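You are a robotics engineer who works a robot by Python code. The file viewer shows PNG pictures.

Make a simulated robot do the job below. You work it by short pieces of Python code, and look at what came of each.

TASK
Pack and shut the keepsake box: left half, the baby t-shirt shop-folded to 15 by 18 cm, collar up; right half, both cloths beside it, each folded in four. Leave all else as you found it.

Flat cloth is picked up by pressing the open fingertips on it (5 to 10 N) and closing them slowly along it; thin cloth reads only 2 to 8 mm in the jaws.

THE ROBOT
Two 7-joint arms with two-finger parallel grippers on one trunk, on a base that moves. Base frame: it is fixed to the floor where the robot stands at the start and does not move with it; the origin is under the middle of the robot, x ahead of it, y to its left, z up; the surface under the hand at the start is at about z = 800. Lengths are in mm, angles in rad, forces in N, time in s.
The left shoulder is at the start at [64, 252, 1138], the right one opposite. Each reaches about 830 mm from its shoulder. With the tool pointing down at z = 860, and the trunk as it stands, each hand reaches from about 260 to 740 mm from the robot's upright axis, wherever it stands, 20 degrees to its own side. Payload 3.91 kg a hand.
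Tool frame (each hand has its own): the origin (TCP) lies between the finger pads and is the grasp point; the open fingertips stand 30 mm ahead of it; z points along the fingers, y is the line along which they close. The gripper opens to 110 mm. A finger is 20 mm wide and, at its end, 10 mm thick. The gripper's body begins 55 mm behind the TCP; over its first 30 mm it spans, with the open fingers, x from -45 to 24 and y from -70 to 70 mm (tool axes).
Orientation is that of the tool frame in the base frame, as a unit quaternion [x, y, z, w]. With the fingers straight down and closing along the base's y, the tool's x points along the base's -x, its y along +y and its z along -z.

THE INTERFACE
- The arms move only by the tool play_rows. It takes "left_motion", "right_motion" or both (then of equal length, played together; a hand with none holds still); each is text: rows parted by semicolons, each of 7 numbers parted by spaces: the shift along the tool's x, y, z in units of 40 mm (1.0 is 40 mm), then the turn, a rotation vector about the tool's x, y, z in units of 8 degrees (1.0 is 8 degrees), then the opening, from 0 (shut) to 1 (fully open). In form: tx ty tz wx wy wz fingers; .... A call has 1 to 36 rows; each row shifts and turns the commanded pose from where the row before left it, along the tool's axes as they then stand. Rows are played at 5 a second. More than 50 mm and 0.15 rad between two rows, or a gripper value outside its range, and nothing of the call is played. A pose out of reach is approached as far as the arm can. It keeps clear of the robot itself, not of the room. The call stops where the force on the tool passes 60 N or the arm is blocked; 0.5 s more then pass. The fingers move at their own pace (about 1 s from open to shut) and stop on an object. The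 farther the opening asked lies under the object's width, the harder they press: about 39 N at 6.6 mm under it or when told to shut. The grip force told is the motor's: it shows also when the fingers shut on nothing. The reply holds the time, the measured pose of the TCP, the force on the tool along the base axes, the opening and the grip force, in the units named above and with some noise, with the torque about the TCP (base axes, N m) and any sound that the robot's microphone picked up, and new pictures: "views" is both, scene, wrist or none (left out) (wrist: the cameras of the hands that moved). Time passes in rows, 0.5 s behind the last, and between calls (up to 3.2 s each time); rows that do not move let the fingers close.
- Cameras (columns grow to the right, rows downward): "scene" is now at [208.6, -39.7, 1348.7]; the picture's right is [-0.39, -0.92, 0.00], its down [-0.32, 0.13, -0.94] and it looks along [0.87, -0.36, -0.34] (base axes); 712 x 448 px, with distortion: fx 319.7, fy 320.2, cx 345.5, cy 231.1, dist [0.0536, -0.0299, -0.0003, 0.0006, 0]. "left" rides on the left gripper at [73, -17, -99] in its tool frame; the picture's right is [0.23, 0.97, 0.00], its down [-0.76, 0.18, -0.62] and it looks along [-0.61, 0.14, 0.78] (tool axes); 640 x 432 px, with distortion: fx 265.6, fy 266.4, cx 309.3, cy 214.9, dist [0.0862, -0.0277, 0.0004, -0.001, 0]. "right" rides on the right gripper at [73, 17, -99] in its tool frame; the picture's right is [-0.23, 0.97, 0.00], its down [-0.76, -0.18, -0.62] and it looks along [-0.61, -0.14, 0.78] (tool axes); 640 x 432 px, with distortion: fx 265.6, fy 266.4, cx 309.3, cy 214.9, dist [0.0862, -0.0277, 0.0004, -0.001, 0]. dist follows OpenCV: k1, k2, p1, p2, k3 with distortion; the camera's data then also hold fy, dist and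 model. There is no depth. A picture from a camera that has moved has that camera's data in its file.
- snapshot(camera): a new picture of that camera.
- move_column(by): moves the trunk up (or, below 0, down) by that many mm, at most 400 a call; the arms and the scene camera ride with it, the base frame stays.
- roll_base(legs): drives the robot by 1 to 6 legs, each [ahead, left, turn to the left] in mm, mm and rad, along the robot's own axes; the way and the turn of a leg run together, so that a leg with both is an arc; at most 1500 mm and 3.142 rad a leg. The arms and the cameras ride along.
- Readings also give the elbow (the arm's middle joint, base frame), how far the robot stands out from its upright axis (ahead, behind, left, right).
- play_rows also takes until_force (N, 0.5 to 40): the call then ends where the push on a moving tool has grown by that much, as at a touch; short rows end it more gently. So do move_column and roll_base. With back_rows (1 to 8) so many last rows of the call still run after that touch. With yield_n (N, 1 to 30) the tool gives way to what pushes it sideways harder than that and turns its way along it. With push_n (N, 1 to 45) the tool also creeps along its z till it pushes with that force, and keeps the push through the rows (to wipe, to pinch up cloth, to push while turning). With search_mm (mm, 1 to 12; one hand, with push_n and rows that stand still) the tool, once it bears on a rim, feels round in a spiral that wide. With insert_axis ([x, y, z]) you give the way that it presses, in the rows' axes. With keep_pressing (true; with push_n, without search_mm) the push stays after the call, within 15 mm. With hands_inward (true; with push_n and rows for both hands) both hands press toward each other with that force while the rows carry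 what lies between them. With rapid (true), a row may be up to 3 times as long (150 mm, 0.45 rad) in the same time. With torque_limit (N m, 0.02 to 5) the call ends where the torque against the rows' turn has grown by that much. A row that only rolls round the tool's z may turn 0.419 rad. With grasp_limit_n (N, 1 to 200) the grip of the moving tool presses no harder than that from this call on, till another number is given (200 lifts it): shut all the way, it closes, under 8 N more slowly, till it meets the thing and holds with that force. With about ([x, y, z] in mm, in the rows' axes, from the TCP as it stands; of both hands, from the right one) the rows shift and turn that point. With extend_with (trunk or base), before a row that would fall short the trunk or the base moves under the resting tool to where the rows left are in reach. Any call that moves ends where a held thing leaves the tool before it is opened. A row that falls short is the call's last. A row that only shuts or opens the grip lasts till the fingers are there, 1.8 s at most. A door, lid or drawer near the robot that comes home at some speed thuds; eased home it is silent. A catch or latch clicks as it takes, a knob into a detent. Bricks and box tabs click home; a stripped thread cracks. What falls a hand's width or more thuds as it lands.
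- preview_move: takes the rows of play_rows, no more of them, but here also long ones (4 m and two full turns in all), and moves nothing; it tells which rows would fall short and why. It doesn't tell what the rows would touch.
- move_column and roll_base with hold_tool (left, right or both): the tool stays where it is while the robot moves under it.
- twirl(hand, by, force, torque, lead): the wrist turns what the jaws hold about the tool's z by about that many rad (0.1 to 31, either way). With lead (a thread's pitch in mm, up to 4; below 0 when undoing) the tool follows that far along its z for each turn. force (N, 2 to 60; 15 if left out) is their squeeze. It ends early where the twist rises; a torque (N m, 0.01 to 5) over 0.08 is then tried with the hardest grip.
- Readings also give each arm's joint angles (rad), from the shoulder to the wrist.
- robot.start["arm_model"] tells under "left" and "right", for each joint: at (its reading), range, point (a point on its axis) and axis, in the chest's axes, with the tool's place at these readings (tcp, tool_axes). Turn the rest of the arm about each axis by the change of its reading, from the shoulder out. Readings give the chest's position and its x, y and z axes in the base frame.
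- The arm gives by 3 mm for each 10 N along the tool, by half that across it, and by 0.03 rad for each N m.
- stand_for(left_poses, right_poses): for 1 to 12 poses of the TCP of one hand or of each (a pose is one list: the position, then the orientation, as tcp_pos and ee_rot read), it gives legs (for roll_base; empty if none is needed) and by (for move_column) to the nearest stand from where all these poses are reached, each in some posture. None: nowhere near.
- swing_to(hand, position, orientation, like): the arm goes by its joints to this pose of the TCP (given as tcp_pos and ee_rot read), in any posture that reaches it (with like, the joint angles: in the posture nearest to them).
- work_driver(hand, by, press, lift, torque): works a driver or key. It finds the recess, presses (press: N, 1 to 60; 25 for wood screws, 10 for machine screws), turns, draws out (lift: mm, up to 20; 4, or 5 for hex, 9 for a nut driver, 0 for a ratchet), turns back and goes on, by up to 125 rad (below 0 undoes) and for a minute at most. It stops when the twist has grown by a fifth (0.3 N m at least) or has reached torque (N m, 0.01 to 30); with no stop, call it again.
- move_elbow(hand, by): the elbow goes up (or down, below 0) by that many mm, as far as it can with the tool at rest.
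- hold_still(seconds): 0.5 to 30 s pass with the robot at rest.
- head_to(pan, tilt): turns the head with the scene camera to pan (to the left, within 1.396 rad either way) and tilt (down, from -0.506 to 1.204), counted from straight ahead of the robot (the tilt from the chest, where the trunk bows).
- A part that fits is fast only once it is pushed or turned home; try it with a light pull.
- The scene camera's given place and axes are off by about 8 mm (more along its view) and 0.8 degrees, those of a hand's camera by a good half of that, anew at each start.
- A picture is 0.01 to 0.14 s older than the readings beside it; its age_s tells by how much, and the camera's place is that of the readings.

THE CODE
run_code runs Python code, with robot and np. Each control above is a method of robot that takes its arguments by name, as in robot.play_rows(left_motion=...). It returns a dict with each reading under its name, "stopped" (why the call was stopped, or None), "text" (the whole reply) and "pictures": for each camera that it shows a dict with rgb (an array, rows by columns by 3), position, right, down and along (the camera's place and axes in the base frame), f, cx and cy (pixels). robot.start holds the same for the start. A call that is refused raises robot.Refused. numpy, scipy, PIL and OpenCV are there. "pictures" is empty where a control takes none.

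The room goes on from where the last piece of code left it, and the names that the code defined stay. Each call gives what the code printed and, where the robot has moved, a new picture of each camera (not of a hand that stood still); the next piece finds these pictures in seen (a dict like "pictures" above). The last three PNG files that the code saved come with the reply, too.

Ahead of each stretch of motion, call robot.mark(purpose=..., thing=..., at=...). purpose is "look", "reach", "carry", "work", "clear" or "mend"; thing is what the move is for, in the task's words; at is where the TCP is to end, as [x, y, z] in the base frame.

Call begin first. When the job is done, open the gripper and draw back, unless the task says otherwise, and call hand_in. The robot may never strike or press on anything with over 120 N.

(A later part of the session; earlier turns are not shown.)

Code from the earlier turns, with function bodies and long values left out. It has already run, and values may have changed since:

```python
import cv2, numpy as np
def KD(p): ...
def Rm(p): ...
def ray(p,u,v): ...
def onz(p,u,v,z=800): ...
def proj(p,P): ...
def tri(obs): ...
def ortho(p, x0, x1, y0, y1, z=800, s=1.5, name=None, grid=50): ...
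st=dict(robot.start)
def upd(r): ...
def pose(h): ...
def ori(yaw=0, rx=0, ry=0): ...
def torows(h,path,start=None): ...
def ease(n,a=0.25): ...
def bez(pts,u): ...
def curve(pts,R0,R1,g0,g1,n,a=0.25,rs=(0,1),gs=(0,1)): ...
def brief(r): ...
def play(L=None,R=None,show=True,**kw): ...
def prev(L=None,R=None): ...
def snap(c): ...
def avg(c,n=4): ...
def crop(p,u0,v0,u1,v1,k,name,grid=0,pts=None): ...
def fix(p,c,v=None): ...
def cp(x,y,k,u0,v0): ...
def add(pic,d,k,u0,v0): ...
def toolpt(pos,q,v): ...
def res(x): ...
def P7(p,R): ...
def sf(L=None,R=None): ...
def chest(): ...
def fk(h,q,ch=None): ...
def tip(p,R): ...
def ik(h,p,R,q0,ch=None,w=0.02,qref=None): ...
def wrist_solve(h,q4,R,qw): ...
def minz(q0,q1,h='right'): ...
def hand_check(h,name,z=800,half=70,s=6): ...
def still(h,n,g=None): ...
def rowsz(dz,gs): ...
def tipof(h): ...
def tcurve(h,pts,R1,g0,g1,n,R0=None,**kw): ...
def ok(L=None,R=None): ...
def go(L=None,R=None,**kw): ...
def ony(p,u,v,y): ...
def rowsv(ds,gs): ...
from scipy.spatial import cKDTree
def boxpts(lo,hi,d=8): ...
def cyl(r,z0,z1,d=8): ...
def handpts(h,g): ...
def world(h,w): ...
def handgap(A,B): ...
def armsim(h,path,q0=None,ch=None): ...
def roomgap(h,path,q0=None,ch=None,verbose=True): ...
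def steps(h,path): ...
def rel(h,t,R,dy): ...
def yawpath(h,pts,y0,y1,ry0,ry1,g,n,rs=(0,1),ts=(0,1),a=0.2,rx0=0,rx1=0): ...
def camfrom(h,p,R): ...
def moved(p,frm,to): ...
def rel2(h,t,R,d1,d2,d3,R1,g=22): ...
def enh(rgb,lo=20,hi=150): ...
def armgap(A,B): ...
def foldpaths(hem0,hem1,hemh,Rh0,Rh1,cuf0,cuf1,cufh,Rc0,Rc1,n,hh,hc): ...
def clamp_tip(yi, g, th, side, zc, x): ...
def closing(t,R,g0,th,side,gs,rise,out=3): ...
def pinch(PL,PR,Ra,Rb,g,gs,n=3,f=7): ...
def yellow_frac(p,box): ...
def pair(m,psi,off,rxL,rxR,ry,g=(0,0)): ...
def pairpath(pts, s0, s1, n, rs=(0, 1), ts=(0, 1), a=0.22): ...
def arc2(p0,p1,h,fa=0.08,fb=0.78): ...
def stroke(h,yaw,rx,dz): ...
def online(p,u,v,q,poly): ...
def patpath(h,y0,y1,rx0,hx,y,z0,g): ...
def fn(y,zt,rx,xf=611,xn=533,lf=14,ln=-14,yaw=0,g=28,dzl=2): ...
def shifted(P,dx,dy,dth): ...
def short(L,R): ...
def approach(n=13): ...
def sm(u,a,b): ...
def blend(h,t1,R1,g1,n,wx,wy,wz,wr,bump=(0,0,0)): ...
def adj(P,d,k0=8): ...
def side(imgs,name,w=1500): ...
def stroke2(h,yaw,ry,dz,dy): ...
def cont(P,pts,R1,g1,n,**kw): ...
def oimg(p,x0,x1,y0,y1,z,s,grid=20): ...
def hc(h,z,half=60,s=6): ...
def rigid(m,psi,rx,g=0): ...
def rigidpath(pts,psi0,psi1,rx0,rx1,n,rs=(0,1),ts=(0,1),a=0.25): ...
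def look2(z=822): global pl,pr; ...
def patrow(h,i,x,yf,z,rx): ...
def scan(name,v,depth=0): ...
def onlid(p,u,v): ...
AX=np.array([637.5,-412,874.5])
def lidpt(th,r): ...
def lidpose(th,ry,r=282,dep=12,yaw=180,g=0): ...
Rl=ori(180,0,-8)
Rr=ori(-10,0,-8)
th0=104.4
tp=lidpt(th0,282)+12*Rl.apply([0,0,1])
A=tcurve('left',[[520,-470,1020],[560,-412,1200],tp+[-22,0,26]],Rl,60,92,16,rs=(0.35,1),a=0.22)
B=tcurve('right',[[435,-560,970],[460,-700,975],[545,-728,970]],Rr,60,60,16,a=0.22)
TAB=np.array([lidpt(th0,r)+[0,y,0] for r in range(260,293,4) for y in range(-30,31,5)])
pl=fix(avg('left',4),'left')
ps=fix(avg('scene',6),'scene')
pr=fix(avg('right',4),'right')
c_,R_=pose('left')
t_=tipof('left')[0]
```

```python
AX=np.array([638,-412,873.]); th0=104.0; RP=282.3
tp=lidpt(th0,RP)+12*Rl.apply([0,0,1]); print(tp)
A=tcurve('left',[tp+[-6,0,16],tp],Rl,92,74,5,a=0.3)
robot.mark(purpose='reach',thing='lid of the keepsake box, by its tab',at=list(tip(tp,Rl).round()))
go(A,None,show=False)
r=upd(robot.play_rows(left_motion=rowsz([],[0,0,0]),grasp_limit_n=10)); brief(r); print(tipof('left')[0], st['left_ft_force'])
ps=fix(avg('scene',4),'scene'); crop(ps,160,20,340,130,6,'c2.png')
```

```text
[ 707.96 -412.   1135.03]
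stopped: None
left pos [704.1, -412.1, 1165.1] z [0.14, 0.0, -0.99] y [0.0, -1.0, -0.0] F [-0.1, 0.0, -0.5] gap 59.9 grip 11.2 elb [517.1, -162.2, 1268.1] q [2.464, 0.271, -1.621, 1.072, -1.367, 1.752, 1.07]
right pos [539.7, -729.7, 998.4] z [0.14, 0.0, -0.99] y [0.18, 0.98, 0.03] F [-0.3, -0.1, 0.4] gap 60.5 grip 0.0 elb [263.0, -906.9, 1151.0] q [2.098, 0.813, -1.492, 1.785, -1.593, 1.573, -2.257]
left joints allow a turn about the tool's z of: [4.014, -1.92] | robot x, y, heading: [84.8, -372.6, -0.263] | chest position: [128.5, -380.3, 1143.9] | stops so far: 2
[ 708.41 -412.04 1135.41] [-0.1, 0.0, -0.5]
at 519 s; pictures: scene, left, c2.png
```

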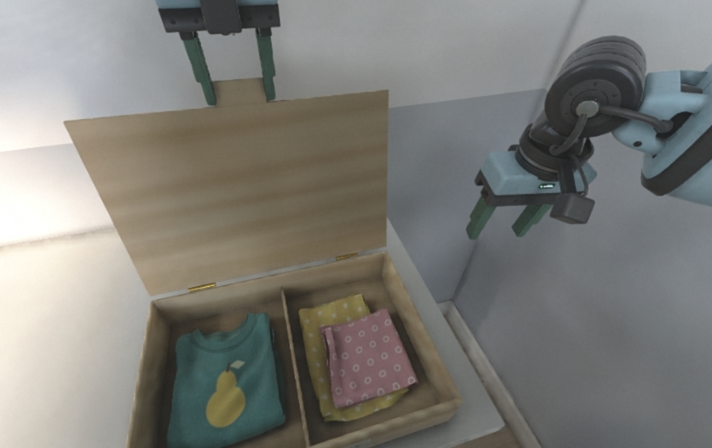

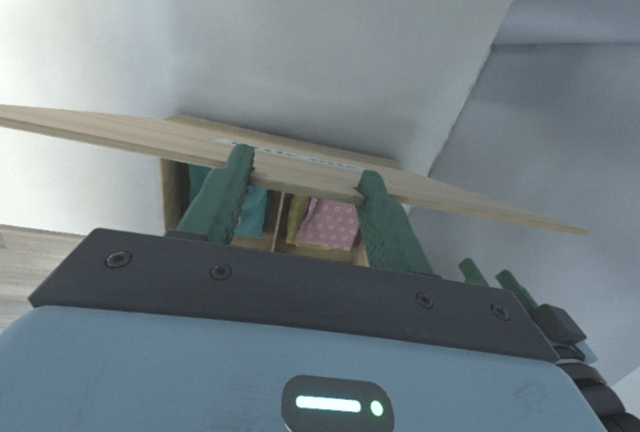

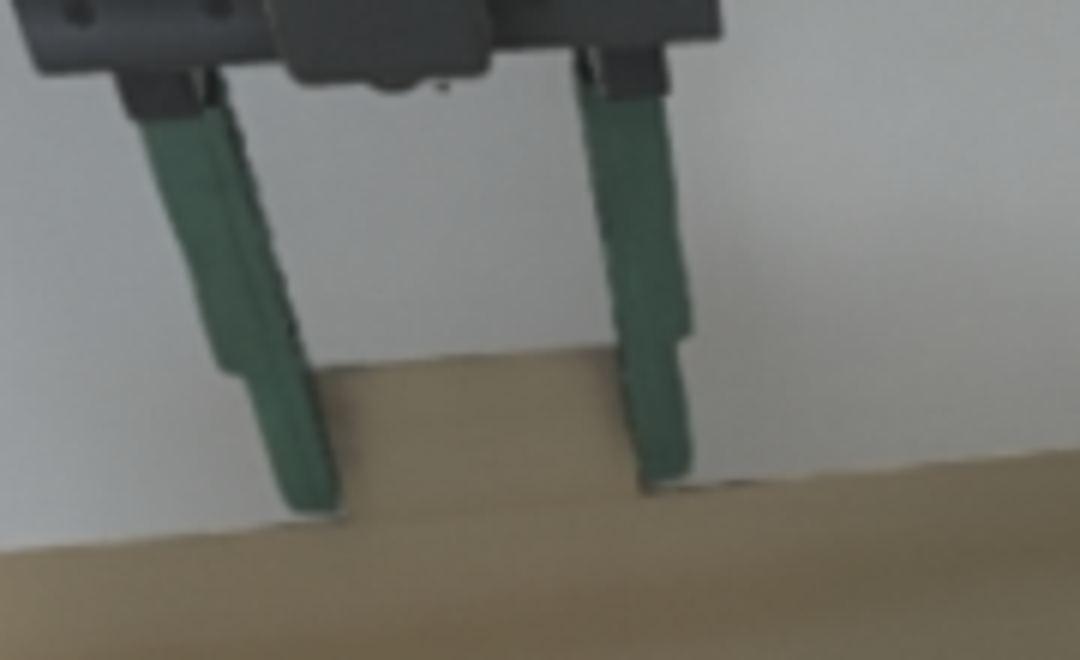

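```python
def arcrows(t0,t1,n,a=0.25,r=RP,dep=12,ry=lambda t:-8+8*(104-t)/104):
    return [lidpose(t0+(t1-t0)*e,ry(t0+(t1-t0)*e),r=r,dep=dep) for e in ease(n,a)]
A=arcrows(104,52,14); print(steps('left',A))
robot.mark(purpose='work',thing='lid of the keepsake box',at=[356,-412,891])
r=go(A,None); print(st.get('left_ft_torque'))
pl=fix(avg('left',3),'left'); crop(pl,160,60,480,280,4,'c1.png')
```

```text
(np.float64(22.3), 0.007)
stopped: None
left pos [462.1, -413.1, 1114.6] z [0.07, -0.0, -1.0] y [0.01, -1.0, 0.0] F [0.0, -0.2, -1.1] gap 59.9 grip 12.1 elb [511.1, -110.9, 1279.0] q [2.51, 0.419, -1.525, 1.995, -1.147, 1.621, 1.862]
right pos [539.7, -729.8, 998.4] z [0.14, 0.0, -0.99] y [0.18, 0.98, 0.03] F [-0.2, -0.1, 0.2] gap 60.5 grip 0.0 elb [263.1, -906.9, 1151.7] q [2.098, 0.813, -1.494, 1.785, -1.593, 1.571, -2.257]
left joints allow a turn about the tool's z of: [4.887, -1.396] | robot x, y, heading: [84.8, -372.6, -0.263] | chest position: [128.4, -380.4, 1144.4] | stops so far: 2
None
at 522 s; pictures: scene, left, c1.png
```

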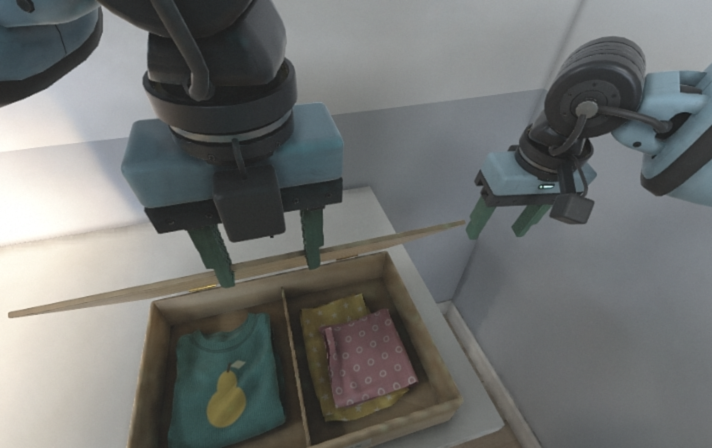

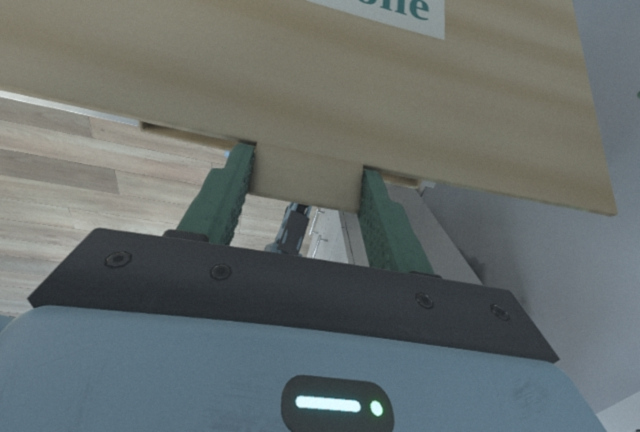

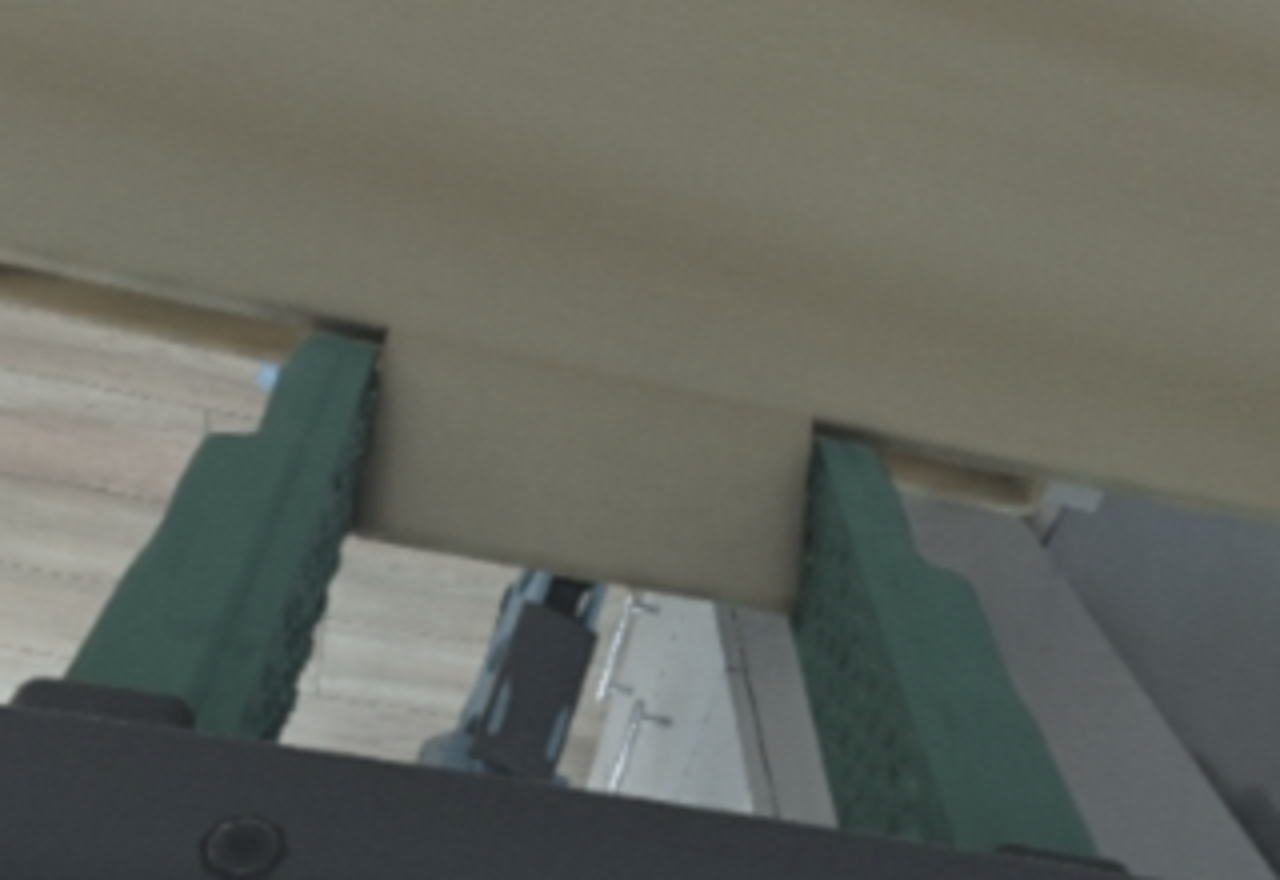

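```python
ps=fix(avg('scene',3),'scene')
X,e=tri([(pl,616,214),(ps,465.5,222)]); print(X.round(1),e, np.degrees(np.arctan2(X[2]-873,638-X[0])), np.hypot(X[2]-873,638-X[0]))
t_,R_=tipof('left')
for (u,v),y in [((248,193.5),-382),((357.5,212.5),-442),((256.5,142),-382),((363.5,165),-442)]:
    d_=ray(pl,u,v); o_=np.array(pl['position'])
    # meet the cylinder of known radius about the hinge
    rr=291.3 if v>180 else 263.3
    ss=np.linspace(80,250,1701); Pp=o_+ss[:,None]*d_; 
    Pq=o_+d_*(y-0.8-o_[1])/d_[1]
    print('by y',Pq.round(1),'tool',R_.inv().apply(Pq-t_).round(1))
th=np.degrees(np.arctan2(X[2]-873,638-X[0])); print('pivot in tool',R_.inv().apply(lidpt(th-0.5,RP)-t_).round(1))
crop(ps,170,190,370,310,6,'c2.png')
```

```text
[ 476.3 -608.1 1081.7] [0.08149220691761554, 0.08149220691770888] 52.23219662010707 263.99239385508594
by y [ 450.3 -382.8 1092.6] tool [-13.1 -30.4  -8.9]
by y [ 456.6 -442.8 1102.1] tool [ -6.5  29.6 -17.8]
by y [ 474.5 -382.8 1077.8] tool [ 10.1 -30.3   7.5]
by y [ 476.6 -442.8 1083.8] tool [12.3 29.7  1.8]
pivot in tool [ -0.3  -1.1 -10. ]
at 522 s; pictures: c2.png
```

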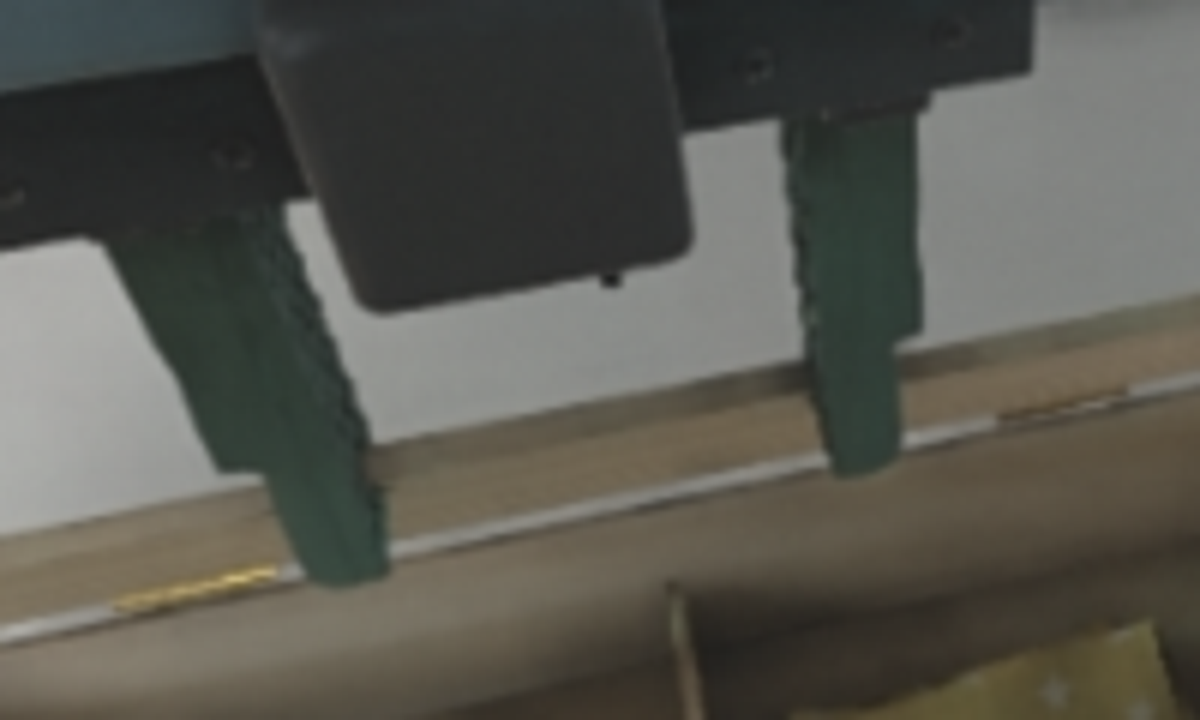

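```python
ryf=lambda t:-4-4*(52-t)/52
A=arcrows(52,4,13,ry=ryf,a=0.3); print(steps('left',A))
r=go(A,None)
if r['stopped'] is None and st['left_finger_gap']>55:
    A=[lidpose(t,ryf(t)) for t in (3.2,2.4,1.7,1.0,0.4,-0.2)]
    r=go(A,None,until_force=3); print(tipof('left')[0]); print([l for l in r['text'].split('\n') if 'sound' in l.lower() or 'thud' in l.lower()])
pl=fix(avg('left',3),'left'); crop(pl,160,60,480,280,4,'c1.png')
```

```text
(np.float64(23.5), 0.009)
stopped: None
left pos [354.5, -412.1, 910.2] z [0.13, -0.0, -0.99] y [0.0, -1.0, 0.0] F [1.2, -0.7, -1.7] gap 59.9 grip 12.0 elb [531.0, -204.9, 1208.0] q [2.292, 0.152, -1.878, 2.372, -1.674, 1.309, 2.477]
right pos [539.8, -729.6, 998.3] z [0.14, 0.0, -0.99] y [0.18, 0.98, 0.03] F [-0.3, 0.1, 0.1] gap 60.5 grip 0.1 elb [263.0, -906.9, 1151.0] q [2.1, 0.813, -1.492, 1.785, -1.593, 1.574, -2.257]
left joints allow a turn about the tool's z of: [5.411, -0.524] | robot x, y, heading: [84.8, -372.6, -0.263] | chest position: [128.8, -380.3, 1143.4] | stops so far: 2
stopped: stopped in row 6 (left hand): the force on the tool changed by as much as was asked; the commanded pose now lies on the row's line, as far along as the tool got
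left pos [353.4, -411.8, 894.8] z [0.14, -0.0, -0.99] y [-0.0, -1.0, 0.0] F [-0.8, -0.5, -0.7] gap 59.9 grip 12.1 elb [531.9, -211.9, 1200.0] q [2.278, 0.131, -1.92, 2.37, -1.724, 1.295, 2.503]
right pos [539.5, -729.6, 997.8] z [0.14, 0.0, -0.99] y [0.18, 0.98, 0.03] F [-0.2, -0.1, 0.1] gap 60.5 grip 0.1 elb [263.2, -907.1, 1155.0] q [2.126, 0.815, -1.522, 1.787, -1.58, 1.557, -2.255]
left joints allow a turn about the tool's z of: [5.411, -0.524] | robot x, y, heading: [84.8, -372.6, -0.263] | chest position: [128.9, -380.5, 1142.2] | stops so far: 2 | stopped in row 6 (left hand): the force on the tool changed by as much as was asked; the commanded pose now lies on the row's line, as far along as the tool got
[ 357.59 -411.86  865.09]
[]
at 527 s; pictures: scene, left, c1.png
```

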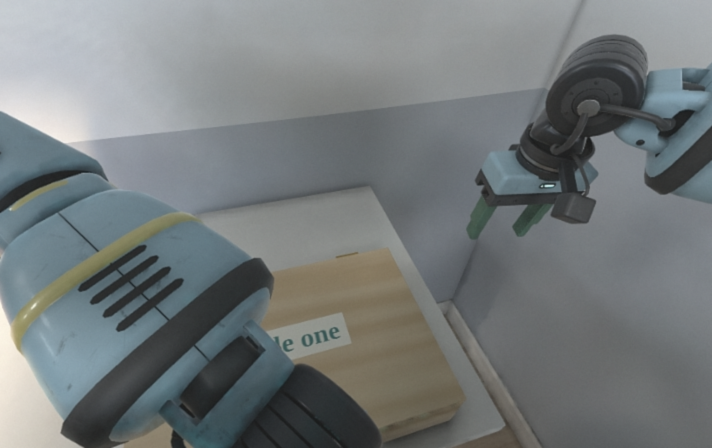

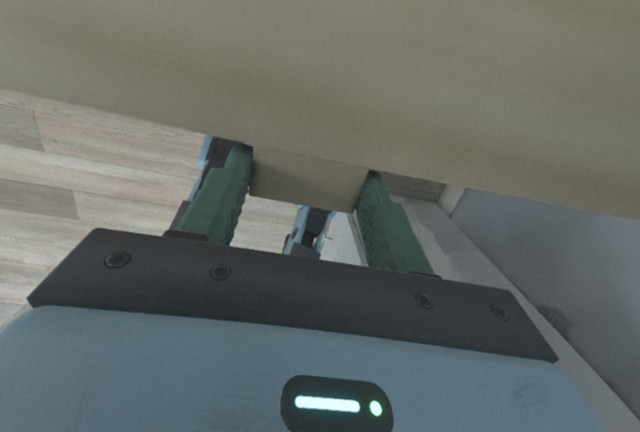

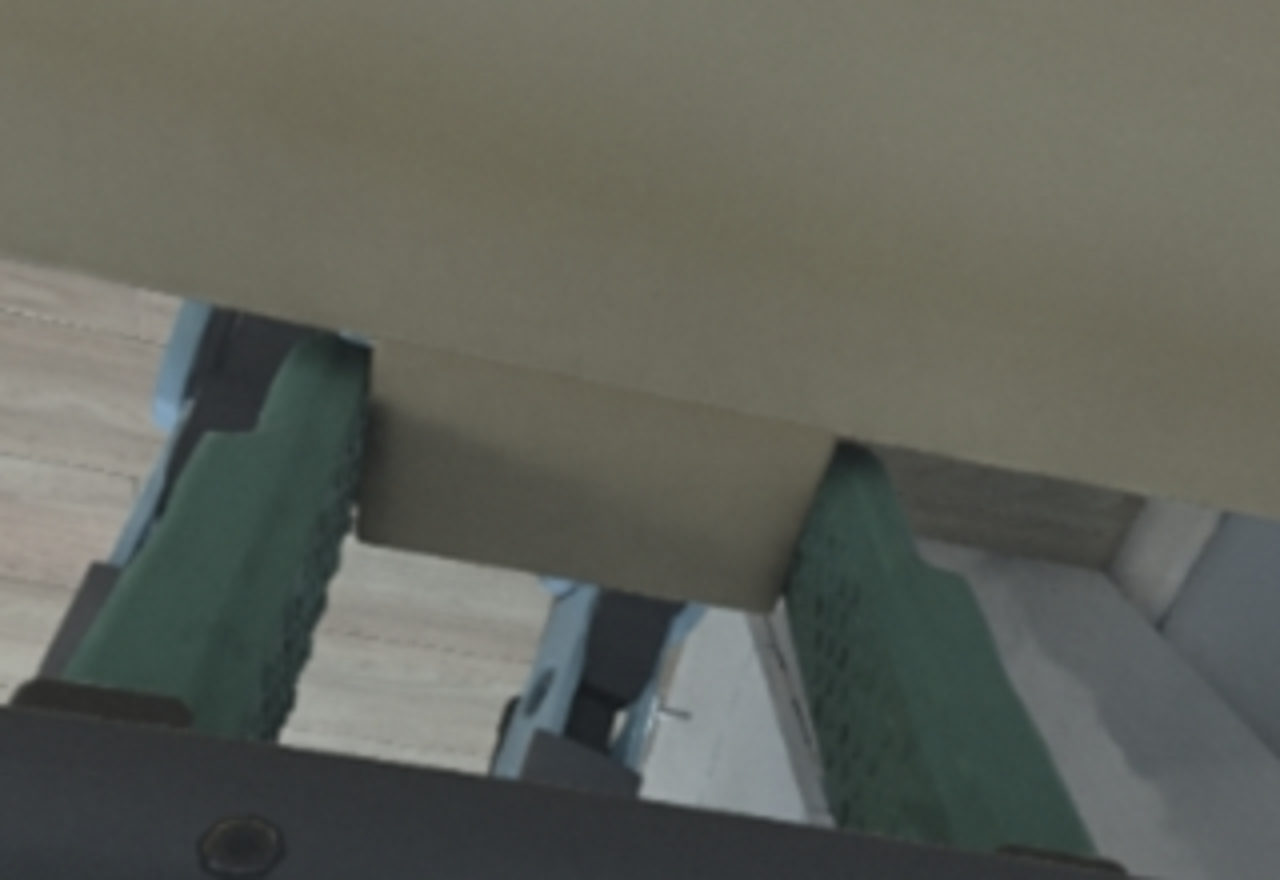

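```python
t_,R_=tipof('left')
A=still('left',1,92)+tcurve('left',[t_+[-8,0,90],[380,-330,985],[450,-120,985]],ori(165,0,-4),92,92,12,a=0.25)
print(steps('left',A))
robot.mark(purpose='clear',thing='lid of the keepsake box',at=[448,-120,1015])
r=go(A,None); print([l for l in r['text'].split('\n') if 'sound' in l.lower() or 'thud' in l.lower()])
ps=fix(avg('scene',6),'scene'); pr=fix(avg('right',4),'right')
crop(ps,100,220,520,448,3,'c1.png',grid=0); crop(pr,380,0,640,200,4,'c2.png'); oimg(ps,330,680,-650,-170,877,2.5).save('o1.png')
```

```text
(np.float64(37.6), 0.028)
PREVIEW: left hand would fall short: row 6, 7, 8, 9, 10, 11, 12, 13 (row 6: joint 4 at its end (1 is at the shoulder); short by 34.0 mm and 0.017 rad; the last pose is in reach with the trunk moved by -100.0 mm; with extend_with the robot looks for a place from which the rows are in reach)
Traceback (most recent call last):
  File "code230", line 5, in <module>
    r=go(A,None); print([l for l in r['text'].split('\n') if 'sound' in l.lower() or 'thud' in l.lower()])
  File "code29", line 10, in go
    if not ok(L,R): raise SystemExit('not played')
                    ^^^^^^^^^^^^^^^^^^^^^^^^^^^^^^
SystemExit: not played
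at 527 s; pictures: scene
```

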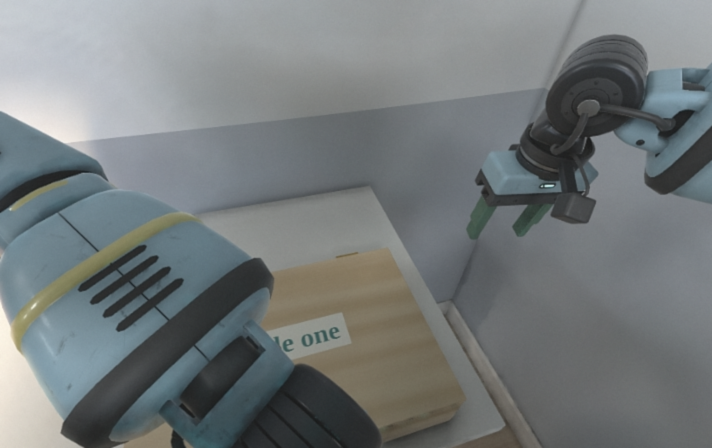

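```python
A=still('left',1,92)+tcurve('left',[t_+[-8,0,100],[520,-380,985],[580,-100,985]],ori(165,0,2),92,92,14,a=0.25,rs=(0.15,1))
print(steps('left',A)); print([(p+R.apply([0,0,30])).round().tolist() for p,R,g in A[:6]])
robot.mark(purpose='clear',thing='lid of the keepsake box',at=[581,-100,1015])
r=go(A,None); print([l for l in r['text'].split('\n') if 'sound' in l.lower() or 'thud' in l.lower()])
ps=fix(avg('scene',6),'scene'); pr=fix(avg('right',4),'right')
crop(ps,100,220,520,448,3,'c1.png',grid=0); crop(pr,380,0,640,200,4,'c2.png'); oimg(ps,330,680,-650,-170,877,2.5).save('o1.png')
```

```text
(np.float64(40.1), 0.032)
[[358.0, -412.0, 865.0], [358.0, -412.0, 879.0], [363.0, -410.0, 901.0], [380.0, -403.0, 926.0], [409.0, -386.0, 947.0], [439.0, -364.0, 961.0]]
stopped: None
left pos [580.9, -101.1, 1017.1] z [-0.03, -0.0, -1.0] y [-0.26, -0.97, 0.01] F [-0.1, -0.2, -0.2] gap 91.8 grip 0.0 elb [393.0, 136.9, 1168.0] q [2.435, 1.33, -1.778, 2.051, -1.384, 1.696, 0.726]
right pos [539.6, -729.6, 997.9] z [0.14, 0.0, -0.99] y [0.18, 0.98, 0.03] F [-0.4, -0.1, -0.2] gap 60.5 grip 0.1 elb [263.2, -907.1, 1155.0] q [2.126, 0.815, -1.522, 1.787, -1.58, 1.559, -2.255]
left joints allow a turn about the tool's z of: [3.665, -2.269] | robot x, y, heading: [84.8, -372.6, -0.263] | chest position: [129.0, -380.4, 1142.0] | stops so far: 2
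[]
at 530 s; pictures: scene, left, c1.png, c2.png, o1.png
```

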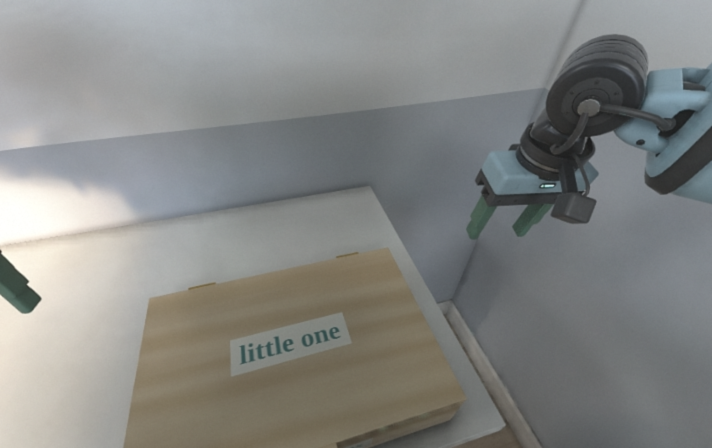

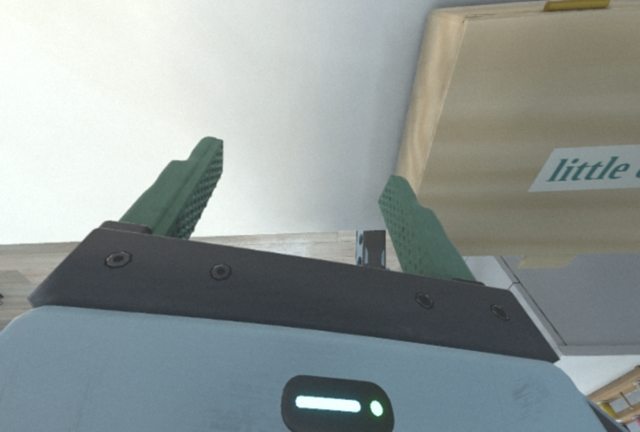

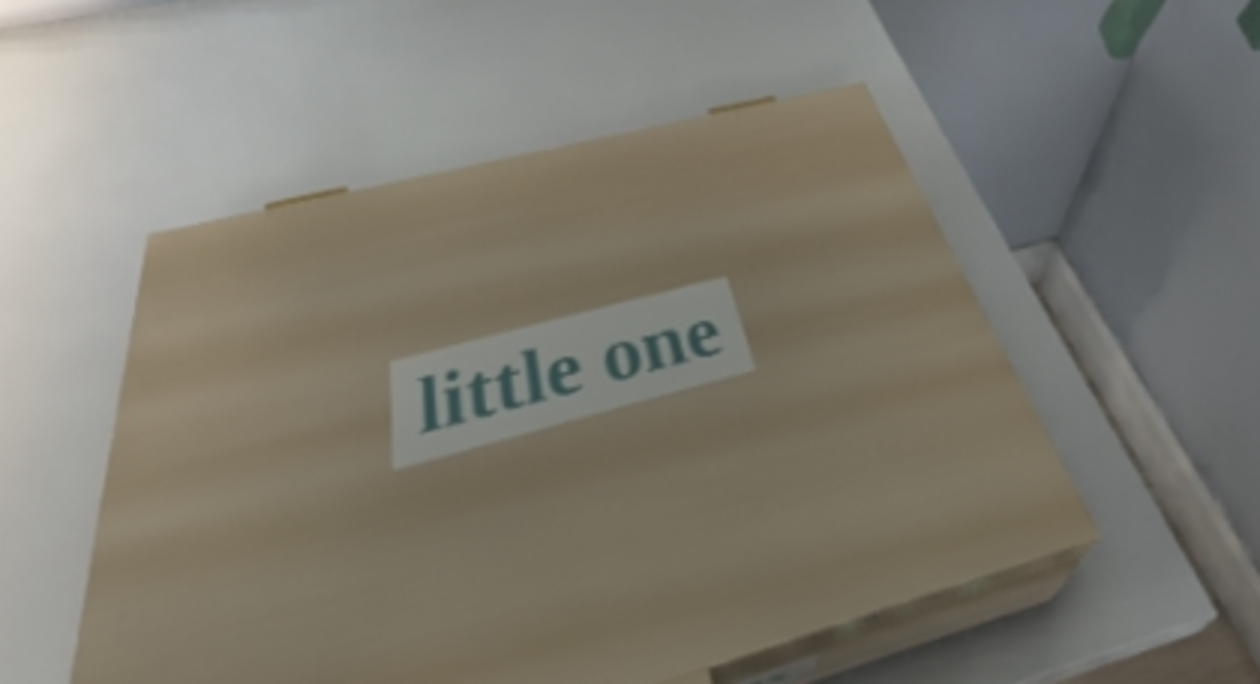

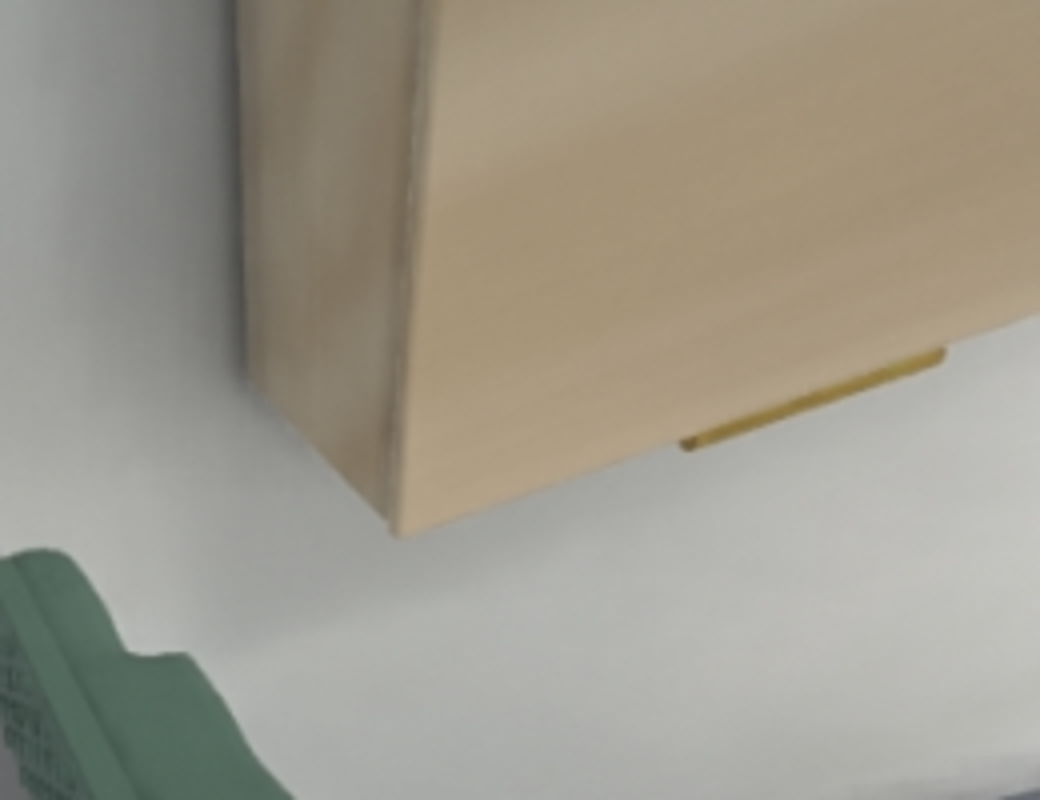

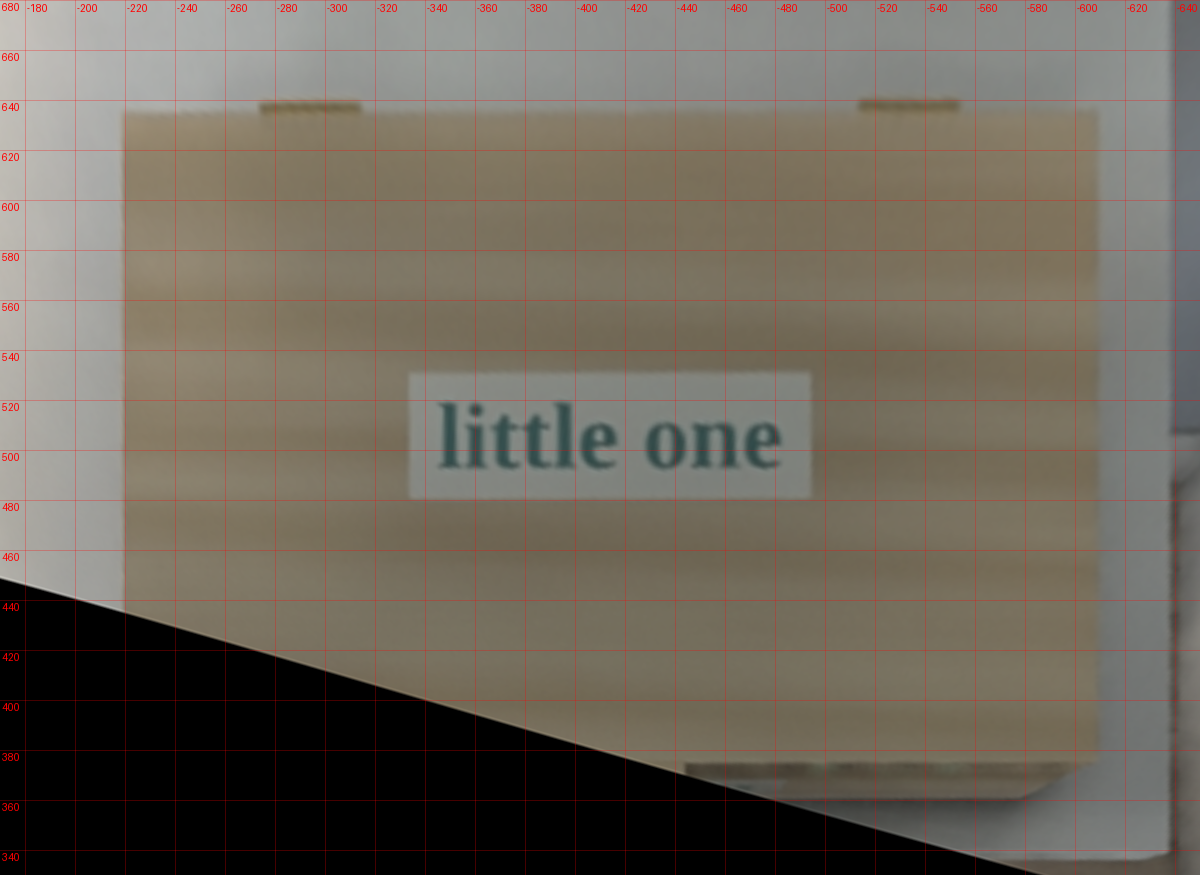

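Request:
hand_in()

```text
Handed in.
```

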